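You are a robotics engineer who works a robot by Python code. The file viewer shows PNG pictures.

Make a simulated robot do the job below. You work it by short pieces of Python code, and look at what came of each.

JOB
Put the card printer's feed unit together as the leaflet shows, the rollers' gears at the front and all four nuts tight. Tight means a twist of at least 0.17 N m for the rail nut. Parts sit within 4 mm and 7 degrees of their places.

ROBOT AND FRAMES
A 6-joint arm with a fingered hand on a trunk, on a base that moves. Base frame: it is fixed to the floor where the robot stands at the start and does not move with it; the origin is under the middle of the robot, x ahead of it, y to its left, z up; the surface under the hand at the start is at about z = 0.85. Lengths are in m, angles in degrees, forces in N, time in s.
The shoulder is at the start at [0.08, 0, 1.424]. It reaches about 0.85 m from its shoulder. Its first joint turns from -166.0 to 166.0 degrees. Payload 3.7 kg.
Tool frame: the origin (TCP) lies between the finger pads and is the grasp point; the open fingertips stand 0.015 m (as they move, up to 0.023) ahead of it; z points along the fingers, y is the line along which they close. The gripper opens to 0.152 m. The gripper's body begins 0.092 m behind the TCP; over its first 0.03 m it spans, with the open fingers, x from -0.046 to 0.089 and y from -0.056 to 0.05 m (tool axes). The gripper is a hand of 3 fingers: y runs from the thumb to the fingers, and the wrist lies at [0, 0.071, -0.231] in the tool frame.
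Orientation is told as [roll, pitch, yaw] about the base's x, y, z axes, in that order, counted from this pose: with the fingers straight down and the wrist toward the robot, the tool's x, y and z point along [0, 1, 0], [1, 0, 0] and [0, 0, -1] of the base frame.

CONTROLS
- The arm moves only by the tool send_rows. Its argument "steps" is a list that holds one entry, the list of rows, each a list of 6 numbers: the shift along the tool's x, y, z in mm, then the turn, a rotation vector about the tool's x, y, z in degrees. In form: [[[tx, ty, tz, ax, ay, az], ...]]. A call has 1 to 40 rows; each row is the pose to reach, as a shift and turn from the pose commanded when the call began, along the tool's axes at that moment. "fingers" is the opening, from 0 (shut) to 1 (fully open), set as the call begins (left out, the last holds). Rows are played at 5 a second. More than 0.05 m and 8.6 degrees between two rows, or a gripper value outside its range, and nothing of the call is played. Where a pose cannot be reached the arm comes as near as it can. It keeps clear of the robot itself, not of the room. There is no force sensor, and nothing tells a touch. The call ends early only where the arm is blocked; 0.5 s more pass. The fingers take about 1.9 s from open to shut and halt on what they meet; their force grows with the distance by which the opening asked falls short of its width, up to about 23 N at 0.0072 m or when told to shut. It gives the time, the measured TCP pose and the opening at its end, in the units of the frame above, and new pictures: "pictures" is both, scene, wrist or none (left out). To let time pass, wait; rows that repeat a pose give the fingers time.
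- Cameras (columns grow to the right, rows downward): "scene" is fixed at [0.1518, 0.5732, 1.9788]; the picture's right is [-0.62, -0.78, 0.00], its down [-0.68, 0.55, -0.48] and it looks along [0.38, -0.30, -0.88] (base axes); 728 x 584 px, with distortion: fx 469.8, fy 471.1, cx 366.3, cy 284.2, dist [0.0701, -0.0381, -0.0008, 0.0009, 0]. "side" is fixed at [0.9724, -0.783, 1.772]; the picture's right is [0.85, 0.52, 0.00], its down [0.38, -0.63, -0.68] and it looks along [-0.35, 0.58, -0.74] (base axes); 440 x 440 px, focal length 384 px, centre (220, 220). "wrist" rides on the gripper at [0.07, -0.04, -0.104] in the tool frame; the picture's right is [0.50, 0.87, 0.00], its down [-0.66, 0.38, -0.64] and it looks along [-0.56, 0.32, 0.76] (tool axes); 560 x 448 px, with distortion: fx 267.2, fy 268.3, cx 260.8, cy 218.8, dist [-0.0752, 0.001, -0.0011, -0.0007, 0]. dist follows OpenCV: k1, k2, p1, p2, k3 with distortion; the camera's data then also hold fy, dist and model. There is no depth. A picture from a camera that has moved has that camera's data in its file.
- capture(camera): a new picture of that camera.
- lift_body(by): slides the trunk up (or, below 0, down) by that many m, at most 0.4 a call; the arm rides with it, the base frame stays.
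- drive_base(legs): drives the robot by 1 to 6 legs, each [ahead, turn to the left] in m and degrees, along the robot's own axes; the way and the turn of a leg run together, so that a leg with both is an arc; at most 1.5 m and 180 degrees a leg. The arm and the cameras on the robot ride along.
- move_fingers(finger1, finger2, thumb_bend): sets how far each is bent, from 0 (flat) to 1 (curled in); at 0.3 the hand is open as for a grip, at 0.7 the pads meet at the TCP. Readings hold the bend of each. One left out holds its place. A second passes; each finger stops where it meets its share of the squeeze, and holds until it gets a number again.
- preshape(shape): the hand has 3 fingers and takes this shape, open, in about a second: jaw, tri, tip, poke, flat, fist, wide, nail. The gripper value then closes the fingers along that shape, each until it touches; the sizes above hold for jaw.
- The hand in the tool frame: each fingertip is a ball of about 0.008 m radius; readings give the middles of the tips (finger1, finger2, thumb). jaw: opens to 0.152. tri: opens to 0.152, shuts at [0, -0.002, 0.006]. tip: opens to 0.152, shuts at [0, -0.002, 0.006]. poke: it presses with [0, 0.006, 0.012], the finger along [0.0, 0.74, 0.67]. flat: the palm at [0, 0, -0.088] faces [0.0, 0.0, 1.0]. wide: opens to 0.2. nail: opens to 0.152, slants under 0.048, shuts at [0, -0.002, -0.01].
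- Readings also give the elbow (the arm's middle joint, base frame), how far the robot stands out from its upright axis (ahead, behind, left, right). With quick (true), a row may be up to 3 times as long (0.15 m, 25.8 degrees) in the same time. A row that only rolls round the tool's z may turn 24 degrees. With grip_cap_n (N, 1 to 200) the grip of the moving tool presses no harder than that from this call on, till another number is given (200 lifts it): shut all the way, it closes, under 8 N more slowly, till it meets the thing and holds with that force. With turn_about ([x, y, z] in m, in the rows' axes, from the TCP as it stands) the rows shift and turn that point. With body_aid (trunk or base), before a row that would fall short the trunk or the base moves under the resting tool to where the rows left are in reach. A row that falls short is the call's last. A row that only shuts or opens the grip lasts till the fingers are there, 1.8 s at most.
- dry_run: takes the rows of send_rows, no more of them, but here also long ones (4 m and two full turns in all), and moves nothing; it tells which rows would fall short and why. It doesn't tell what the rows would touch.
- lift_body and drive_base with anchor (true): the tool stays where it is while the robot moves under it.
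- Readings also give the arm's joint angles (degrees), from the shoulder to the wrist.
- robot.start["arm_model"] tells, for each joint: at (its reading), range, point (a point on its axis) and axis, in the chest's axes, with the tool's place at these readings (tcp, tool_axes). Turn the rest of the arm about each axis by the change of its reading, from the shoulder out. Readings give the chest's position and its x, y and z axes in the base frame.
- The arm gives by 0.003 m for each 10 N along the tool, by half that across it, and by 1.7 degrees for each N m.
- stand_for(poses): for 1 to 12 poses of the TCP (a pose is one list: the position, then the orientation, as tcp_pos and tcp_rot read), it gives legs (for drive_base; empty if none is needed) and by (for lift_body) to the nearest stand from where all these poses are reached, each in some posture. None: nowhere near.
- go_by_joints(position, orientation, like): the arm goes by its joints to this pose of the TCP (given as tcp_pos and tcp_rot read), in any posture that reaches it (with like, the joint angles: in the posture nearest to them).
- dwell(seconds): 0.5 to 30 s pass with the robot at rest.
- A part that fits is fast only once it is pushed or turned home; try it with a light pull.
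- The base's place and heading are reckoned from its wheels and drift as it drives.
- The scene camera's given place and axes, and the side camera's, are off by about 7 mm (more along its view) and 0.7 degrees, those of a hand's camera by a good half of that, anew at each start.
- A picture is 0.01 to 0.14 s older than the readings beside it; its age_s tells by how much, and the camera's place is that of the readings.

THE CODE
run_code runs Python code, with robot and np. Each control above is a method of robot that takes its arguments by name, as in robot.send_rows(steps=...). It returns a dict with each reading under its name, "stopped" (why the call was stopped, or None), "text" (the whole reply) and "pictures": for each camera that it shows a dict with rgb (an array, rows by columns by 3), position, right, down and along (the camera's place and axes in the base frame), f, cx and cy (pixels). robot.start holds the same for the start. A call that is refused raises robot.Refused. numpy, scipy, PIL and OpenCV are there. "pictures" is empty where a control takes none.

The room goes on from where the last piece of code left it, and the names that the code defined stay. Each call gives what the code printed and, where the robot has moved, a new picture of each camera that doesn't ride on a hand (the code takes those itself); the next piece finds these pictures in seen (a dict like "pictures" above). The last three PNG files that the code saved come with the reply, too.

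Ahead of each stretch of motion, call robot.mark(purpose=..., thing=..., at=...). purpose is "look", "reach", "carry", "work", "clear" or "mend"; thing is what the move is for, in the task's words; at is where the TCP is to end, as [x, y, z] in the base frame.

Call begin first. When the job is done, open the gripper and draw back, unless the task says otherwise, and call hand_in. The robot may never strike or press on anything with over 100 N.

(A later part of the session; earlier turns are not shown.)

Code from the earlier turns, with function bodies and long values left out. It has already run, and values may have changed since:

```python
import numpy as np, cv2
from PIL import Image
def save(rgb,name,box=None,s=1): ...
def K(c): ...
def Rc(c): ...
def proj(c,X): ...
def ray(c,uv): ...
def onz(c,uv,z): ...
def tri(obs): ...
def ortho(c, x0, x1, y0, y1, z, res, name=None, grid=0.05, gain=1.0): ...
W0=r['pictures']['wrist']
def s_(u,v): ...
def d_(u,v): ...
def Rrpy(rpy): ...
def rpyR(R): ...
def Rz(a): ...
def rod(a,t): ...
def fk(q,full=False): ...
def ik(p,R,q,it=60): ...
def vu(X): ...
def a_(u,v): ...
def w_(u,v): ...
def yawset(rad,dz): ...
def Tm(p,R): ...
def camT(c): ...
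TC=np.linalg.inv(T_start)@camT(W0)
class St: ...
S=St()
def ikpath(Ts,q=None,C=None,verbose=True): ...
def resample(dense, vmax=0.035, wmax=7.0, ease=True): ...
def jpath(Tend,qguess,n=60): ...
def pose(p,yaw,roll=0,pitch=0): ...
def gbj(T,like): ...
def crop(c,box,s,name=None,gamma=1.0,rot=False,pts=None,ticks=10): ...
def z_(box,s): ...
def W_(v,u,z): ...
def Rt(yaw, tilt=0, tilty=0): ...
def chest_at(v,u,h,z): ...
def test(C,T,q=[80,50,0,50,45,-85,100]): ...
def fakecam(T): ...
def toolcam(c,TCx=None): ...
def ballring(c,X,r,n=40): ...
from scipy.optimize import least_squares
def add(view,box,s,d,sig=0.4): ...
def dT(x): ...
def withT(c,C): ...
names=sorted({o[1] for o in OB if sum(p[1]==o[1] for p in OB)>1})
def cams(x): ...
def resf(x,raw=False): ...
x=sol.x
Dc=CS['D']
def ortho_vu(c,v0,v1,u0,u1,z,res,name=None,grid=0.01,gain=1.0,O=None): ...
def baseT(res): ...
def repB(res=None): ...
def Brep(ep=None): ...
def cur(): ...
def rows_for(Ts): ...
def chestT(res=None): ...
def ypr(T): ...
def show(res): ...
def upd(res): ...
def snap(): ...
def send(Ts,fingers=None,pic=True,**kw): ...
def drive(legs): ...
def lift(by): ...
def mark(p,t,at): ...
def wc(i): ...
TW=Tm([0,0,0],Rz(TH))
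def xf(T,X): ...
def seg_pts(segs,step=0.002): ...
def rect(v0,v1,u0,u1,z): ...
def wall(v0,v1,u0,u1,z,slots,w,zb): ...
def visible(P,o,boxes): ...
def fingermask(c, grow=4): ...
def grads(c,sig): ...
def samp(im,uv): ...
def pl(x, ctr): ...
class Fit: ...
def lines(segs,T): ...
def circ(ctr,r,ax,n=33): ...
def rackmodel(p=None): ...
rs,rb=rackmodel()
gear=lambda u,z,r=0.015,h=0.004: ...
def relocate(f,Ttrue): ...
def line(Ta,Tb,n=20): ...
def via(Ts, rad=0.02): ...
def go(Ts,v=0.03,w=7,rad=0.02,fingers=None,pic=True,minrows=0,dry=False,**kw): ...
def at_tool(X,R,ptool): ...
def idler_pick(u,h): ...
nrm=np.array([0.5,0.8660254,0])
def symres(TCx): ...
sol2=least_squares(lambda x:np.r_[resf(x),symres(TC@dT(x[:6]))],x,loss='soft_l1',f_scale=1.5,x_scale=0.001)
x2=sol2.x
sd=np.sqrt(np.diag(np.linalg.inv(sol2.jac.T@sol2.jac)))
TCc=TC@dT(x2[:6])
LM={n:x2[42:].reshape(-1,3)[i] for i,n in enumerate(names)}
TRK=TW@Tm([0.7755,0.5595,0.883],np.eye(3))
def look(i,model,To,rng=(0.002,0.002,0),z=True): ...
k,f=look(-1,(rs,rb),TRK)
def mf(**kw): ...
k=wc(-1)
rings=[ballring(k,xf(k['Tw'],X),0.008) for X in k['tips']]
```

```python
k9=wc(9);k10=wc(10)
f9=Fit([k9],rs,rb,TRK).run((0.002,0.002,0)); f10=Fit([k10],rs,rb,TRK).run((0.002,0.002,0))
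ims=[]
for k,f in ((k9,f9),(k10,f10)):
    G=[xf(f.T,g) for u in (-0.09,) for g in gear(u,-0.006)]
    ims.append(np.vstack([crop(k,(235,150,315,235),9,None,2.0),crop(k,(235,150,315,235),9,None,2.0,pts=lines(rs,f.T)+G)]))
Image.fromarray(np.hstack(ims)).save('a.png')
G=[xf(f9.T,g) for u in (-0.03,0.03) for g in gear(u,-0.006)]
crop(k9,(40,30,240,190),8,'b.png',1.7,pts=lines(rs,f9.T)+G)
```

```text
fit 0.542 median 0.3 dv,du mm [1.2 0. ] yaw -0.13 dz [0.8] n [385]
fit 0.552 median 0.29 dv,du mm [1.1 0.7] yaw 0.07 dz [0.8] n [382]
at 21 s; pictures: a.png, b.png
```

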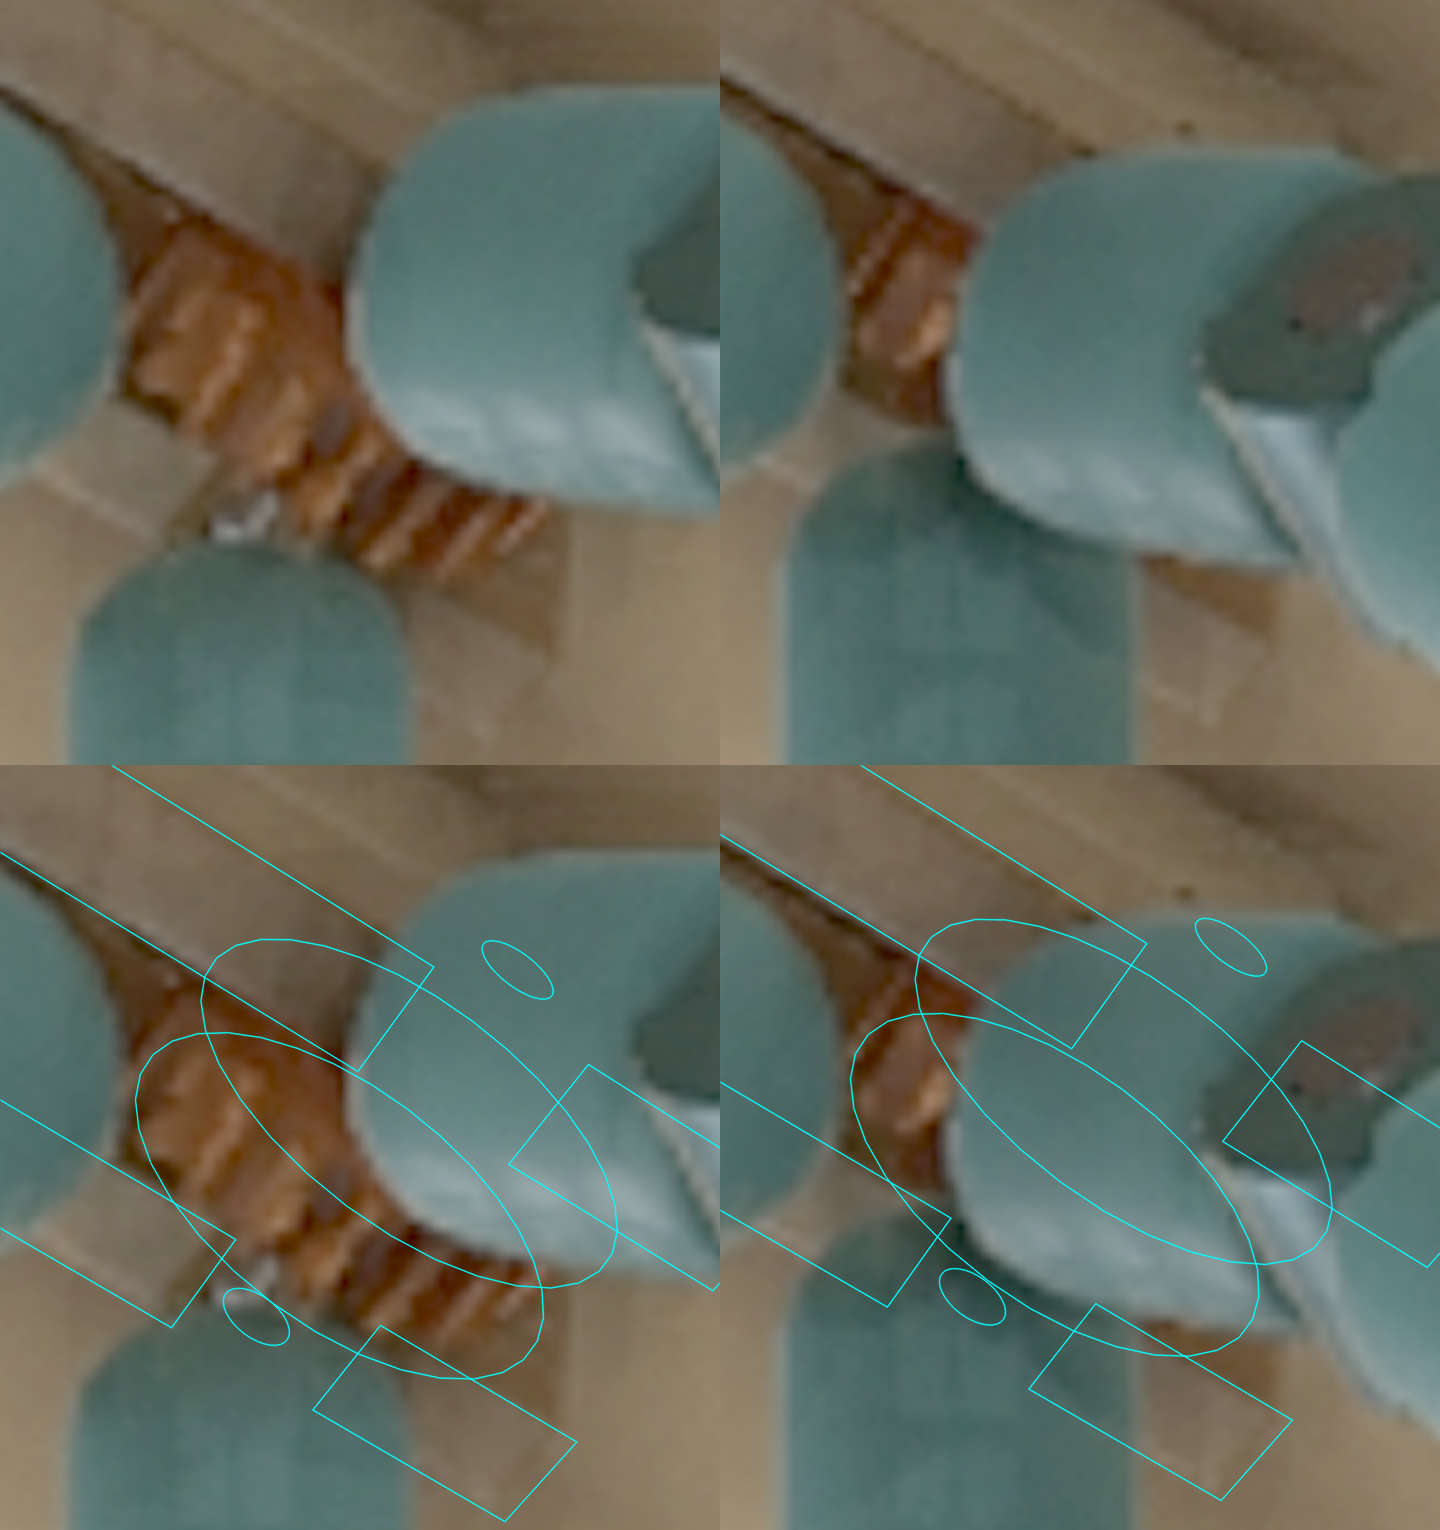

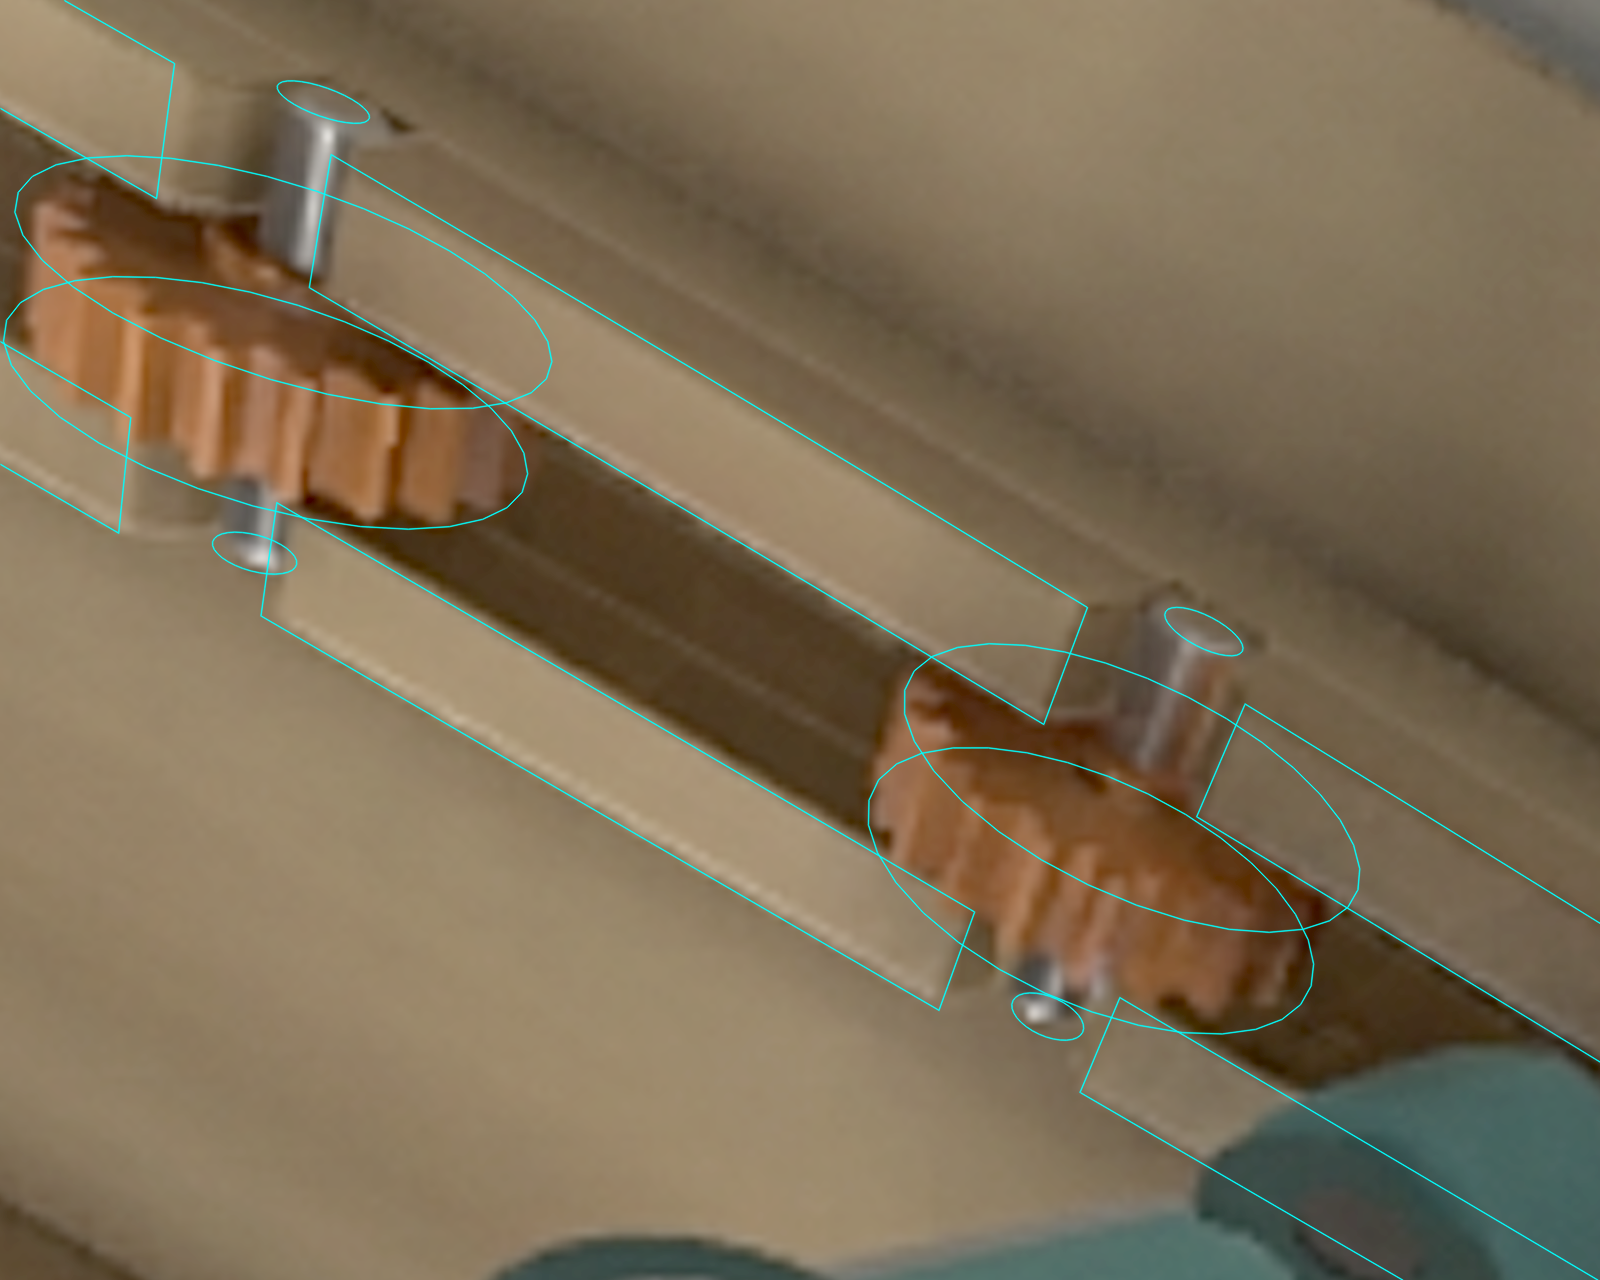

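```python
PI=np.array([0,0.0065,0.006])
T=idler_pick(-0.09,0.003)
mark('mend','idler gear',T[:3,3])
Tn=cur()
c=send([Tn,Tn]+resample(via([T]),0.002),fingers=0.115,grip_cap_n=6)
print(S.last['fingertips'])
k,f=look(-1,(rs,rb),TRK); print(vu(xf(f.T,[0,-0.09,0])))
crop(k,(200,130,330,260),8,'a.png',1.7)
```

```text
t 22.6 stop None open 0.0145 bend [0.68, 0.68, 0.65] q [83.9, 58.7, 0.0, 34.9, 50.1, -91.8, 92.8] trunk [-0.637, 0.203]
pic 11 cmd [0.7755 0.4749 0.893 ] [  0.  10. -90.] | cam [1.4, -1.8, 3.0] [-0.18, -0.09, 0.19] fk [1.2, -1.4, 3.2] [-0.3, -0.1, 0.11] tcp [-0.3, -0.6, 3.0]
[[0.0101, 0.0059, 0.0058], [-0.0104, 0.0059, 0.0054], [0.0002, -0.0169, 0.0063]]
fit 0.553 median 0.278 dv,du mm [1.6 0.1] yaw -0.01 dz [-0.1] n [374]
[0.7771 0.4696 0.8829]
at 23 s; pictures: scene, side, a.png
```

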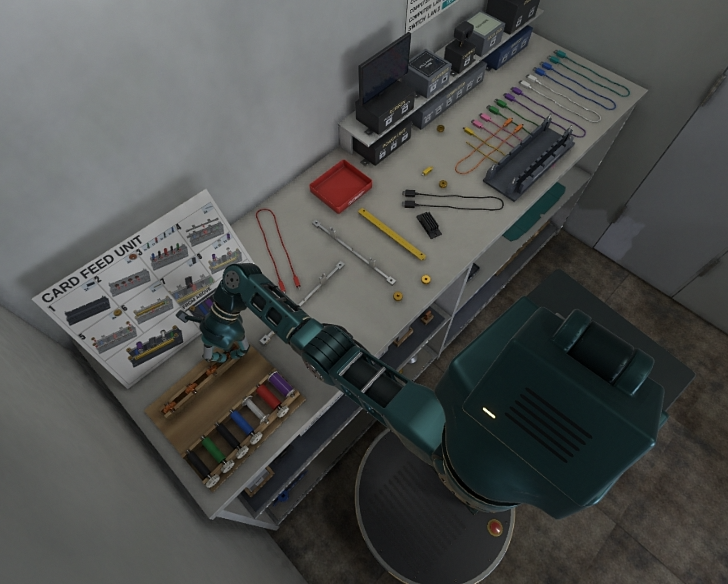

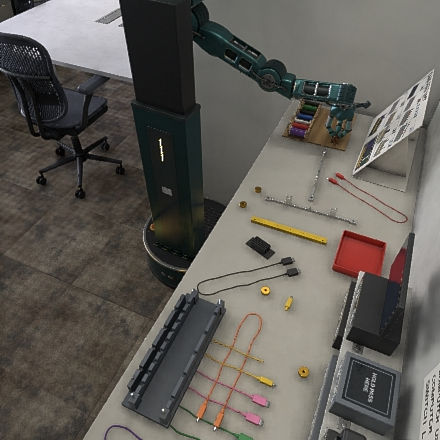

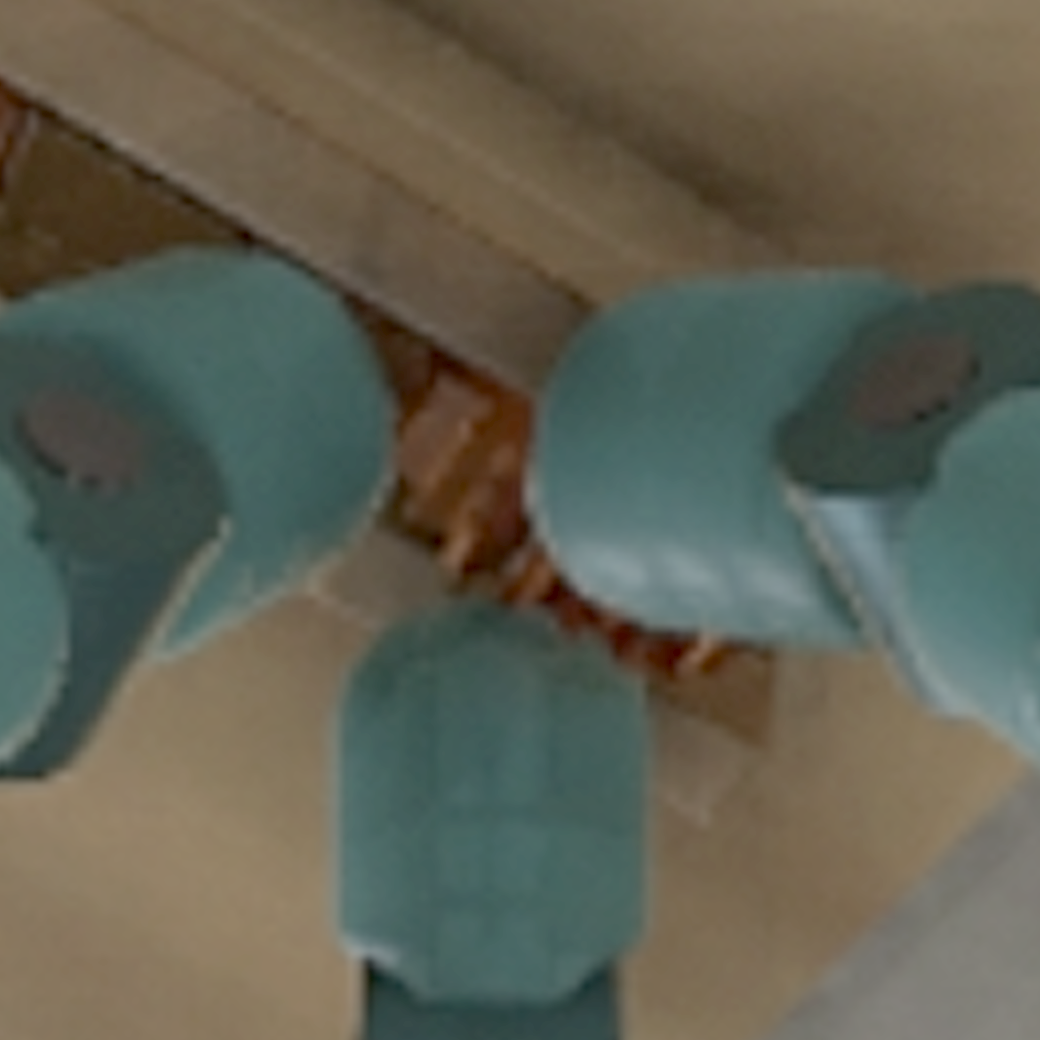

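```python
TRK=TW@Tm([0.7762,0.5595,0.883],np.eye(3))
c=go([idler_pick(-0.09,0.0052)],v=0.002)
print(S.last['fingertips'])
a=crop(wc(-1),(220,140,320,240),7,None,1.8)
mf(finger1=0.70,finger2=0.70)
c=snap()
b=crop(wc(-1),(220,140,320,240),7,None,1.8)
Image.fromarray(np.hstack([a,b])).save('a.png')
```

```text
ik worst 0.0000 min [ 84.  59.  35.  50. -92.  93.] max [ 84.  59.  35.  50. -92.  93.] end [ 84.  59.  35.  50. -92.  93.]
t 23.4 stop None open 0.012 bend [0.67, 0.67, 0.65] q [84.0, 58.8, 0.0, 34.9, 50.1, -92.0, 93.0] trunk [-0.637, 0.203]
pic 12 cmd [0.7762 0.4749 0.8952] [  0.  10. -90.] | cam [0.9, -1.2, 1.8] [-0.03, 0.04, 0.08] fk [0.1, -0.6, 1.9] [-0.12, -0.08, 0.03] tcp [0.8, 0.1, 1.6]
[[0.0115, 0.0075, 0.0071], [-0.0114, 0.0064, 0.0067], [0.0002, -0.0169, 0.0063]]
t 24.2 stop None open 0.0099 bend [0.68, 0.68, 0.65] q [84.0, 58.8, 0.0, 35.0, 50.0, -91.9, 92.9] trunk [-0.637, 0.203]
[[0.0105, 0.0052, 0.0075], [-0.0106, 0.0073, 0.0059], [0.0002, -0.0169, 0.0063]]
pic 13 cmd [0.7762 0.4749 0.8952] [  0.  10. -90.] | cam [-0.2, -1.9, 2.6] [-0.28, -0.02, 0.07] fk [-0.2, -1.6, 2.2] [-0.37, -0.01, 0.02] tcp [0.2, -2.5, 3.1]
at 24 s; pictures: scene, side, a.png
```

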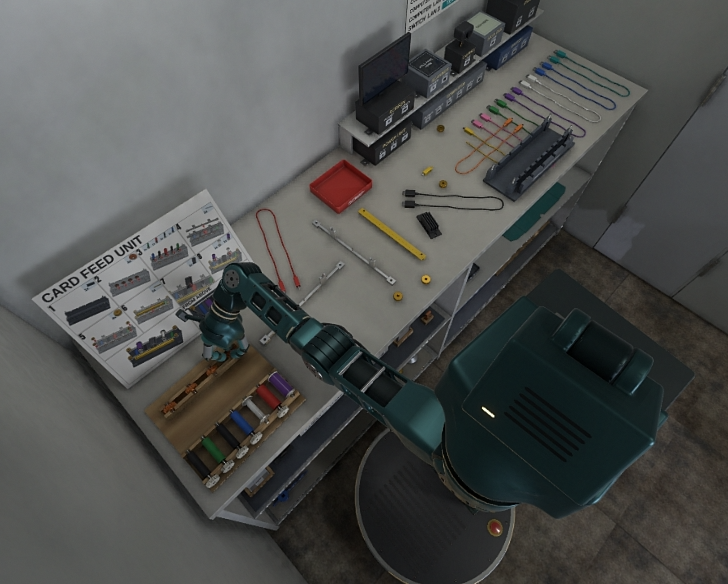

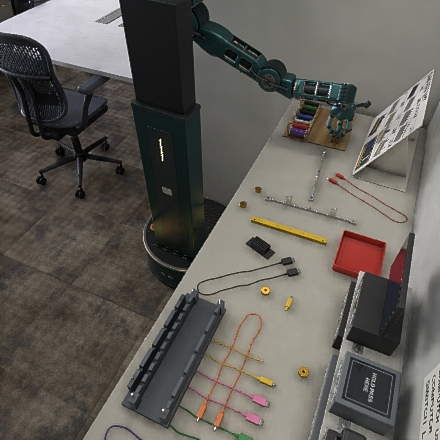

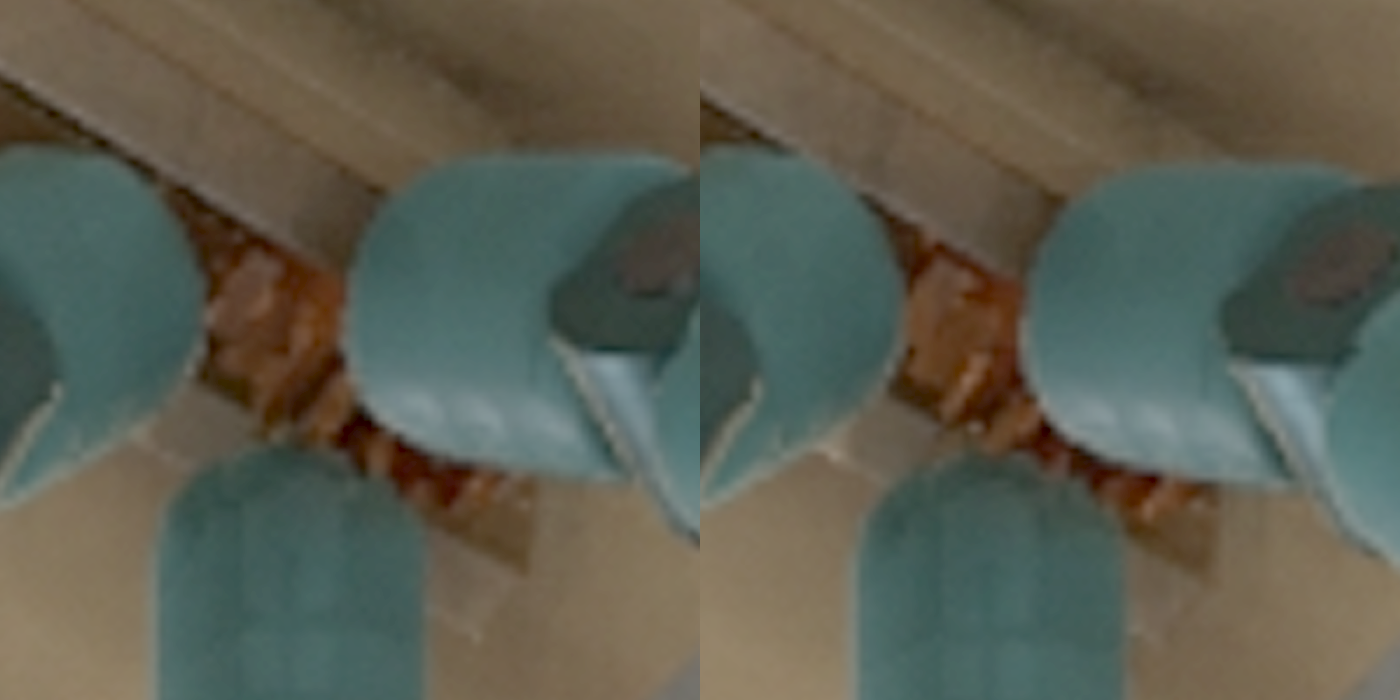

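```python
mark('carry','idler gear',idler_pick(-0.09,0.025)[:3,3])
c=go([idler_pick(-0.09,0.022)],v=0.005)
print(S.last['fingertips'])
k=wc(-1)
crop(k,(200,120,340,260),8,'a.png',1.8)
```

```text
ik worst 0.0000 min [ 84.  58.  35.  50. -94.  93.] max [ 84.  59.  39.  50. -92.  96.] end [ 84.  58.  39.  50. -94.  96.]
t 25.5 stop None open 0.0092 bend [0.68, 0.68, 0.65] q [84.0, 58.5, 0.0, 38.9, 50.2, -94.4, 95.8] trunk [-0.637, 0.203]
pic 14 cmd [0.7762 0.4749 0.912 ] [  0.  10. -90.] | cam [1.1, 0.1, -0.3] [-0.06, 0.01, 0.07] fk [-0.2, -0.4, 0.4] [-0.14, -0.02, 0.08] tcp [0.1, -1.5, 1.5]
[[0.0101, 0.0065, 0.0066], [-0.0106, 0.0058, 0.0061], [0.0002, -0.0169, 0.0063]]
at 26 s; pictures: scene, side, a.png
```

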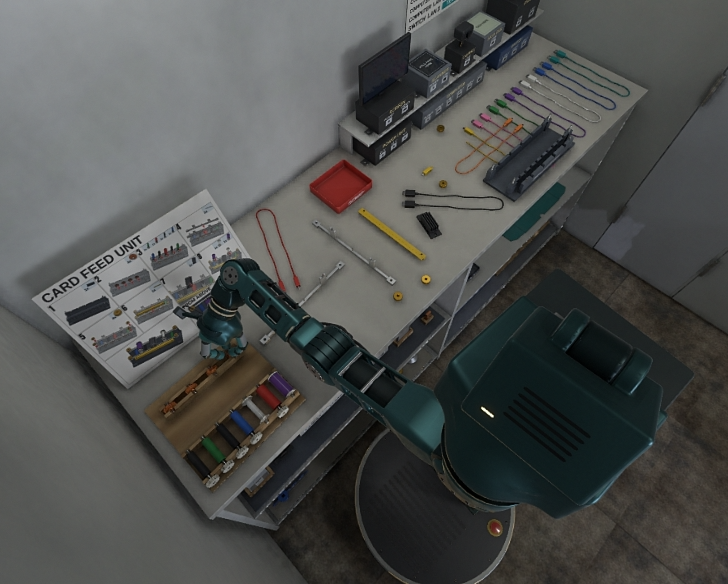

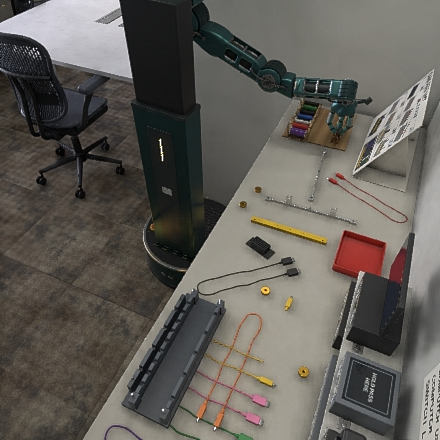

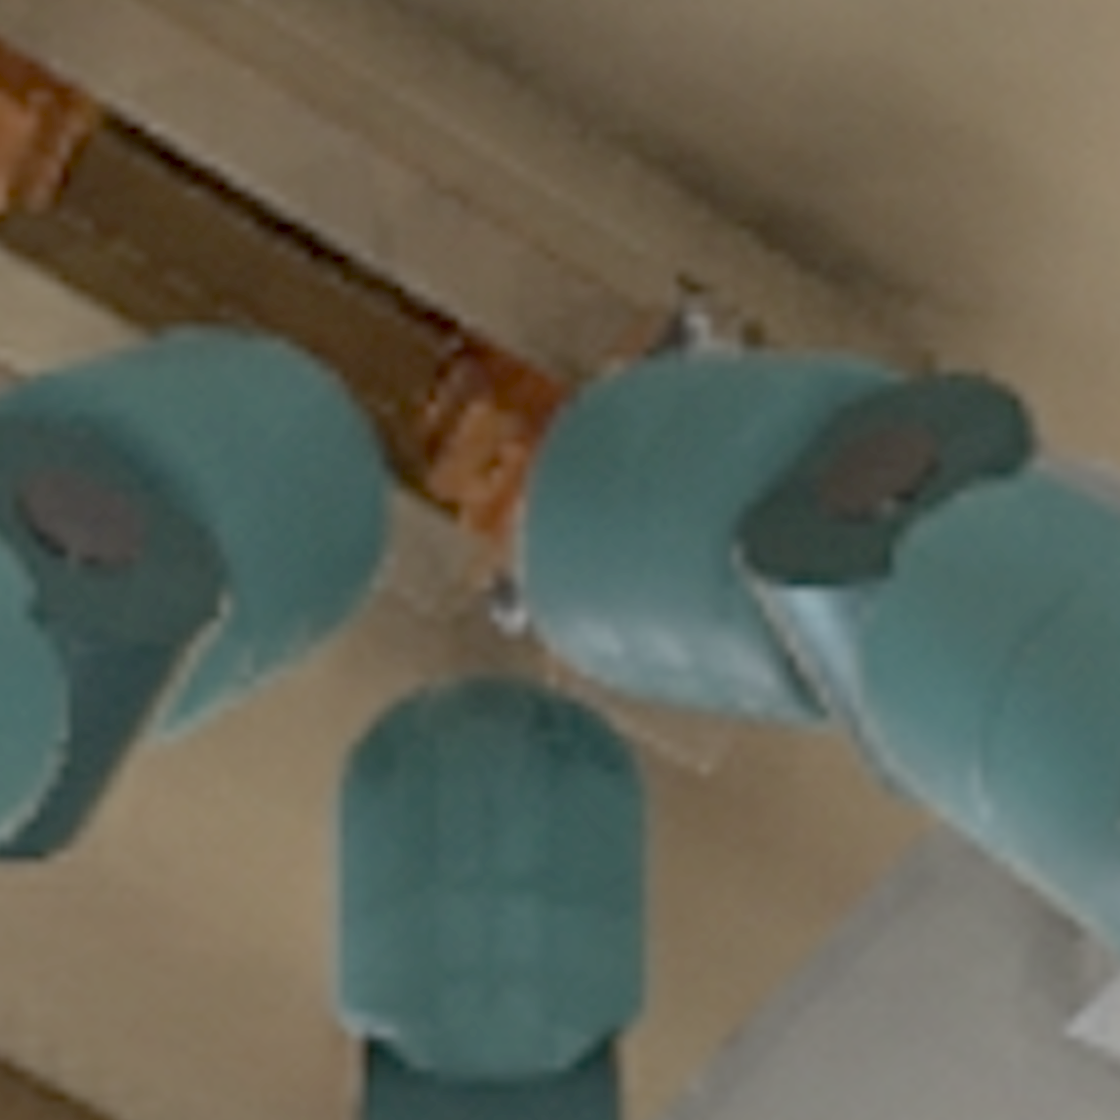

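```python
mark('mend','idler gear',cur()[:3,3])
res=robot.preshape(shape='nail'); upd(res); print(res['fingertips'])
c=send([cur()],fingers=0.2,grip_cap_n=200); print(S.last['fingertips'])
k=wc(-1)
rings=[ballring(k,xf(k['Tw'],X),0.008) for X in k['tips']]
crop(k,(130,110,400,330),6,'a.png',1.6,pts=rings)
crop(withT(robot.capture(camera='side')['pictures']['side'],camT(Dc)),(305,70,385,150),12,'b.png',1.2)
```

```text
t 26.4 stop None open 0.141 bend [0.31, 0.31, 0.33] q [84.0, 58.5, 0.0, 38.9, 50.2, -94.4, 95.8] trunk [-0.637, 0.203]
[[0.0704, 0.0417, 0.007], [-0.0719, 0.041, 0.0074], [0.0001, -0.0819, 0.0066]]
t 29.5 stop None open 0.0304 bend [0.67, 0.68, 0.54] q [84.0, 58.5, 0.0, 38.9, 50.2, -94.4, 95.8] trunk [-0.637, 0.203]
pic 15 cmd [0.7762 0.4749 0.912 ] [  0.  10. -90.] | cam [1.1, 0.4, -0.8] [-0.03, 0.01, 0.09] fk [-0.2, -0.4, 0.4] [-0.14, -0.02, 0.08] tcp [0.2, -1.1, 1.0]
[[0.0205, 0.012, -0.0099], [-0.0203, 0.0114, -0.0104], [-0.0003, -0.0235, -0.0098]]
at 29 s; pictures: scene, side, a.png, b.png
```

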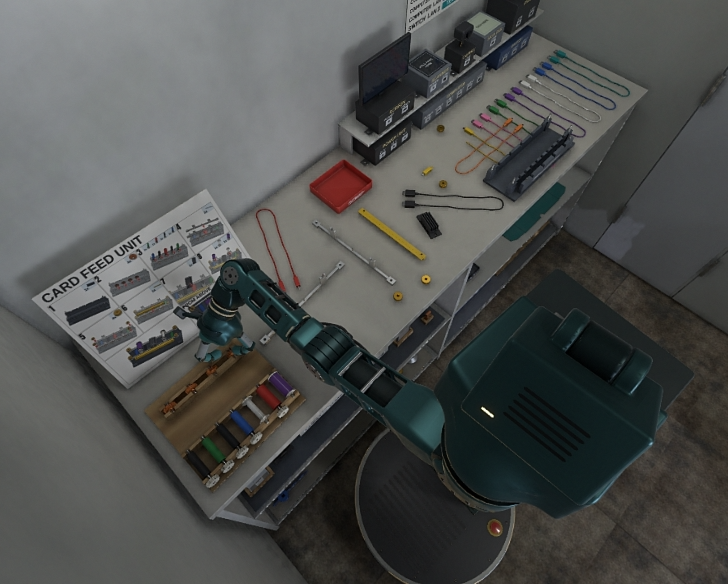

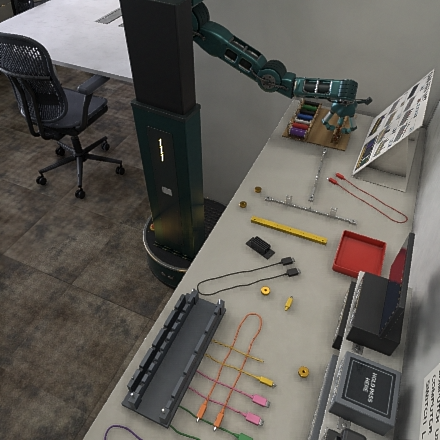

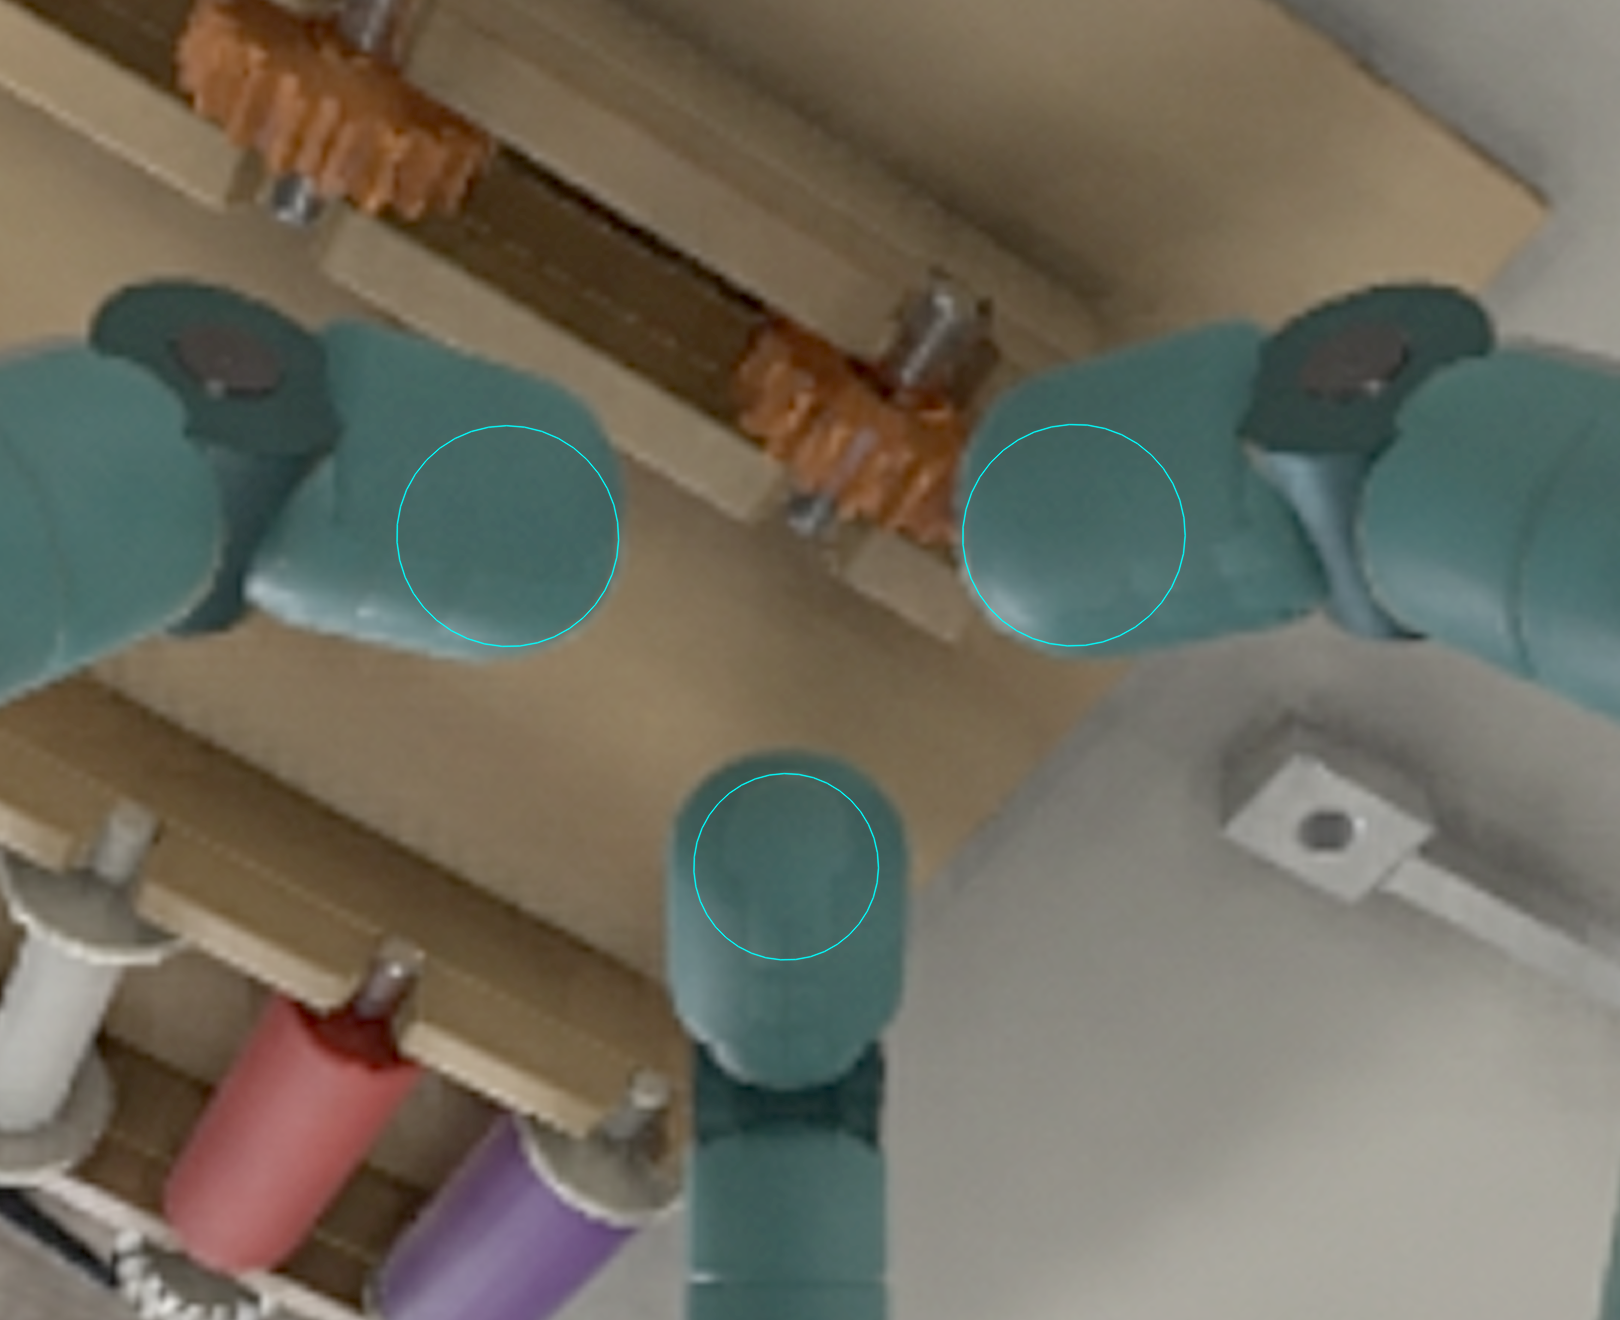

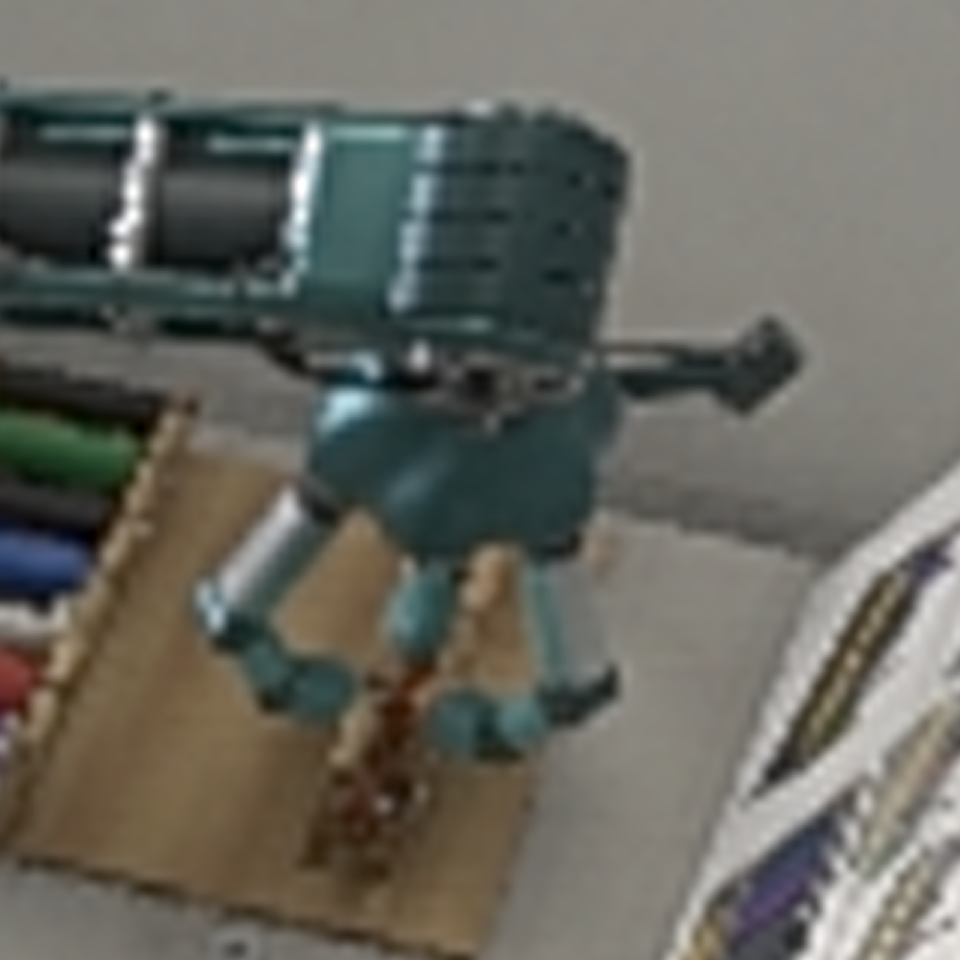

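```python
PN=np.array([0,0.0075,-0.010])
def idler_pick(u,h): return at_tool(xf(TRK,[0,u,h]),TRK[:3,:3]@TW[:3,:3].T@Rt(-90,10),PN)
mark('reach','idler gear',idler_pick(-0.09,0.008)[:3,3])
c=go([idler_pick(-0.09,0.008)],v=0.005,fingers=0.12)
print(S.last['fingertips'])
k,f=look(-1,(rs,rb),TRK); print(vu(xf(f.T,[0,-0.09,0])))
crop(k,(200,140,340,280),8,'a.png',1.8)
```

```text
ik worst 0.0000 min [ 84.  59.  30.  50. -94.  90.] max [ 84.  60.  38.  50. -89.  96.] end [ 84.  60.  30.  50. -89.  90.]
t 31.2 stop None open 0.0184 bend [0.71, 0.71, 0.57] q [83.6, 59.5, 0.0, 30.2, 50.0, -89.2, 90.2] trunk [-0.637, 0.203]
pic 16 cmd [0.7762 0.4786 0.8825] [ -0.  10. -90.] | cam [1.1, 0.6, -1.1] [0.07, 0.12, 0.11] fk [0.1, -0.1, 0.1] [-0.07, -0.01, 0.08] tcp [0.5, 0.3, 0.0]
[[0.0151, 0.0091, -0.0101], [-0.0156, 0.0077, -0.0105], [-0.0001, -0.018, -0.0096]]
fit 0.514 median 0.245 dv,du mm [0.5 0.3] yaw -0.02 dz [1.1] n [338]
[0.7766 0.4698 0.8841]
at 31 s; pictures: scene, side, a.png
```

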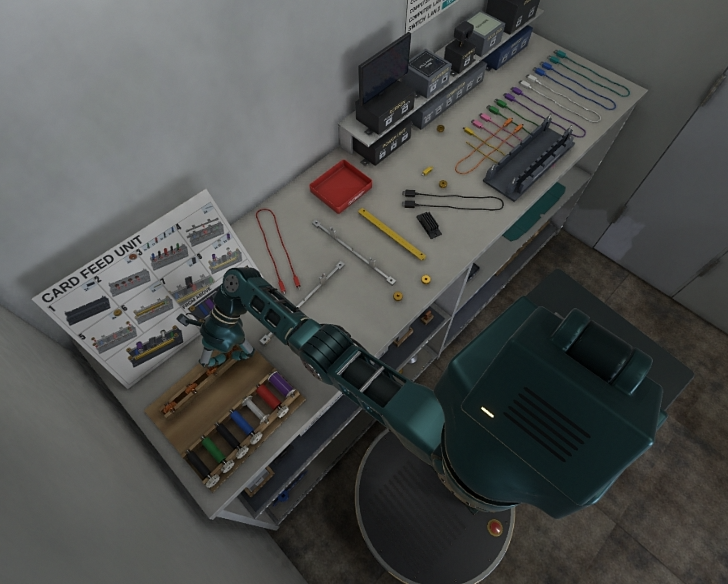

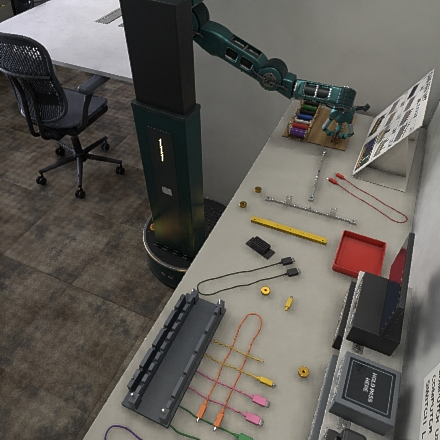

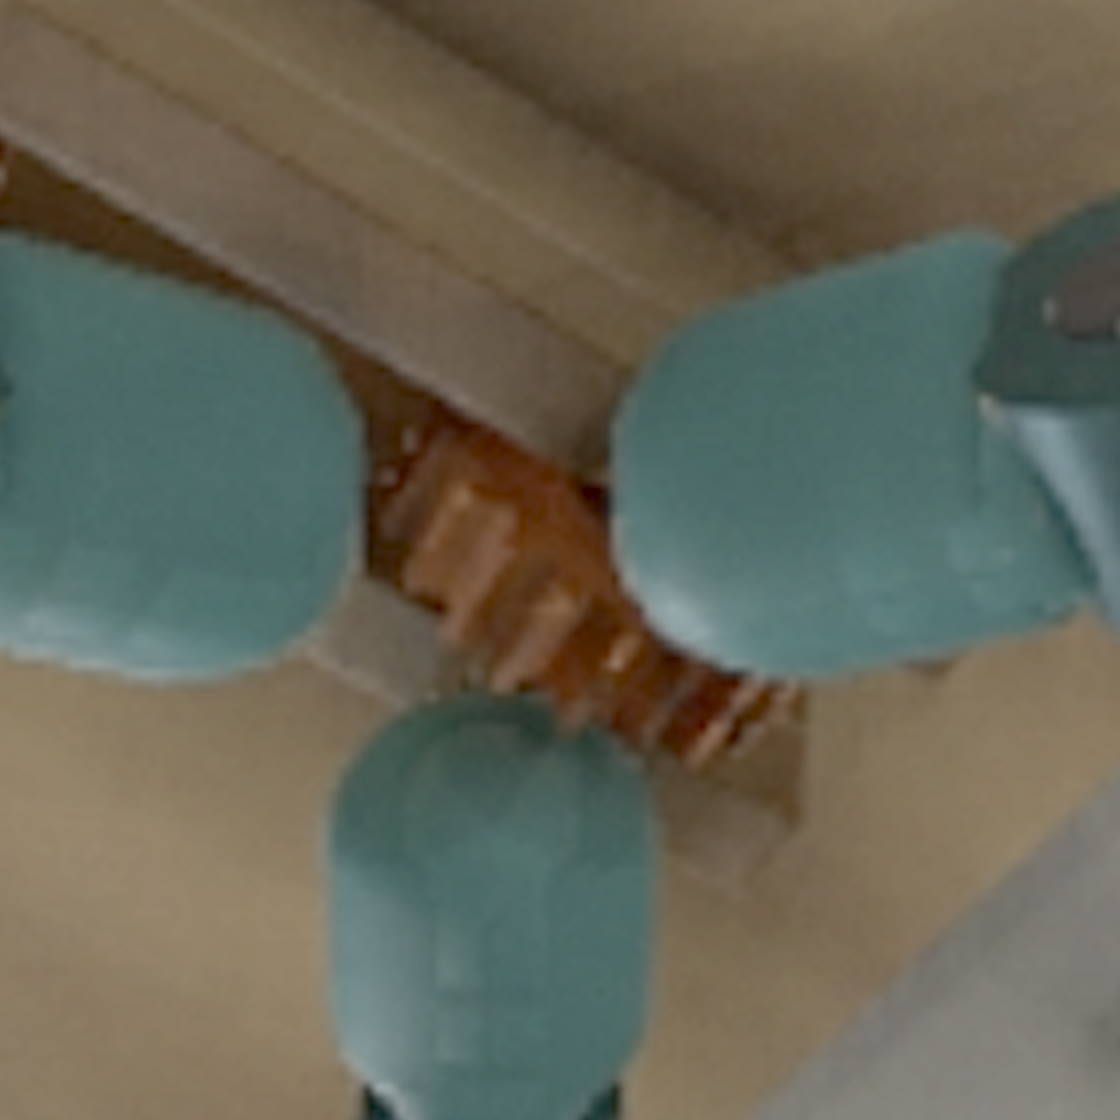

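```python
c=go([idler_pick(-0.09,0.005)],v=0.002)
print(S.last['fingertips'])
k,f=look(-1,(rs,rb),TRK); print(vu(xf(f.T,[0,-0.09,0])))
crop(k,(200,140,340,280),6,'a.png',1.8)
```

```text
ik worst 0.0000 min [ 84.  60.  29.  50. -89.  90.] max [ 84.  60.  30.  50. -89.  90.] end [ 84.  60.  29.  50. -89.  90.]
t 32.1 stop None open 0.0185 bend [0.71, 0.72, 0.57] q [83.6, 60.0, 0.0, 28.7, 50.0, -88.5, 89.4] trunk [-0.637, 0.203]
pic 17 cmd [0.7762 0.4786 0.8795] [ -0.  10. -90.] | cam [1.3, 0.5, 1.8] [-0.06, 0.06, 0.15] fk [0.1, -0.9, 1.2] [-0.14, -0.0, 0.06] tcp [1.5, 0.4, 1.8]
[[0.0151, 0.0091, -0.0101], [-0.0156, 0.0077, -0.0105], [-0.0001, -0.018, -0.0096]]
fit 0.511 median 0.232 dv,du mm [0.7 0.3] yaw -0.1 dz [0.8] n [333]
[0.7768 0.4697 0.8838]
at 32 s; pictures: scene, side, a.png
```

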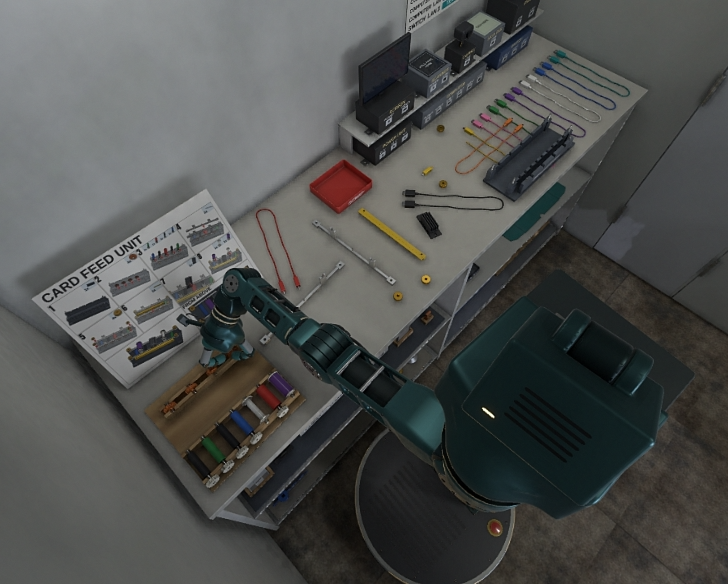

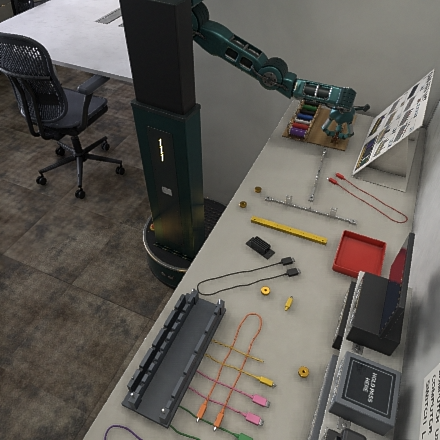

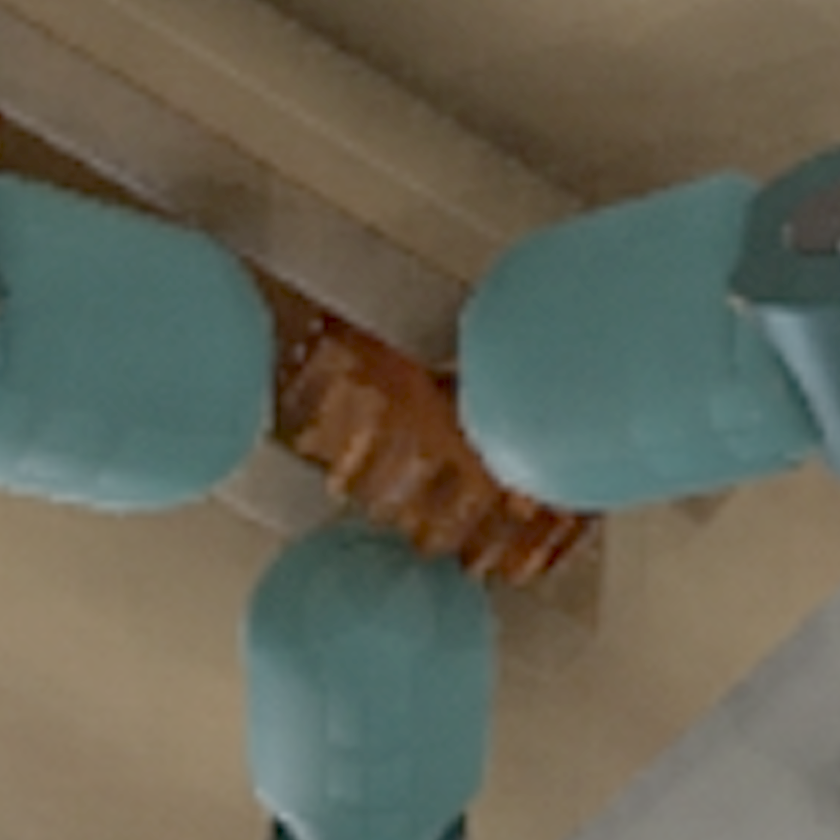

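```python
c=send([idler_pick(-0.09,0.0058)]*2,fingers=0,grip_cap_n=5)
print(S.last['fingertips'])
k=wc(-1)
crop(k,(200,140,340,280),7,'a.png',1.8)
```

```text
t 33.4 stop None open 0.005 bend [0.73, 0.73, 0.91] q [83.6, 59.6, 0.0, 29.6, 50.0, -88.8, 89.7] trunk [-0.637, 0.203]
pic 18 cmd [0.7762 0.4786 0.8803] [  0.  10. -90.] | cam [-0.1, -0.5, -1.3] [-0.05, 0.1, 0.13] fk [0.1, -0.5, 0.5] [-0.21, -0.02, 0.1] tcp [2.3, 1.2, -0.2]
[[0.0112, 0.0069, -0.0102], [-0.0107, 0.0076, -0.0096], [0.0, -0.0055, -0.012]]
at 33 s; pictures: scene, side, a.png
```

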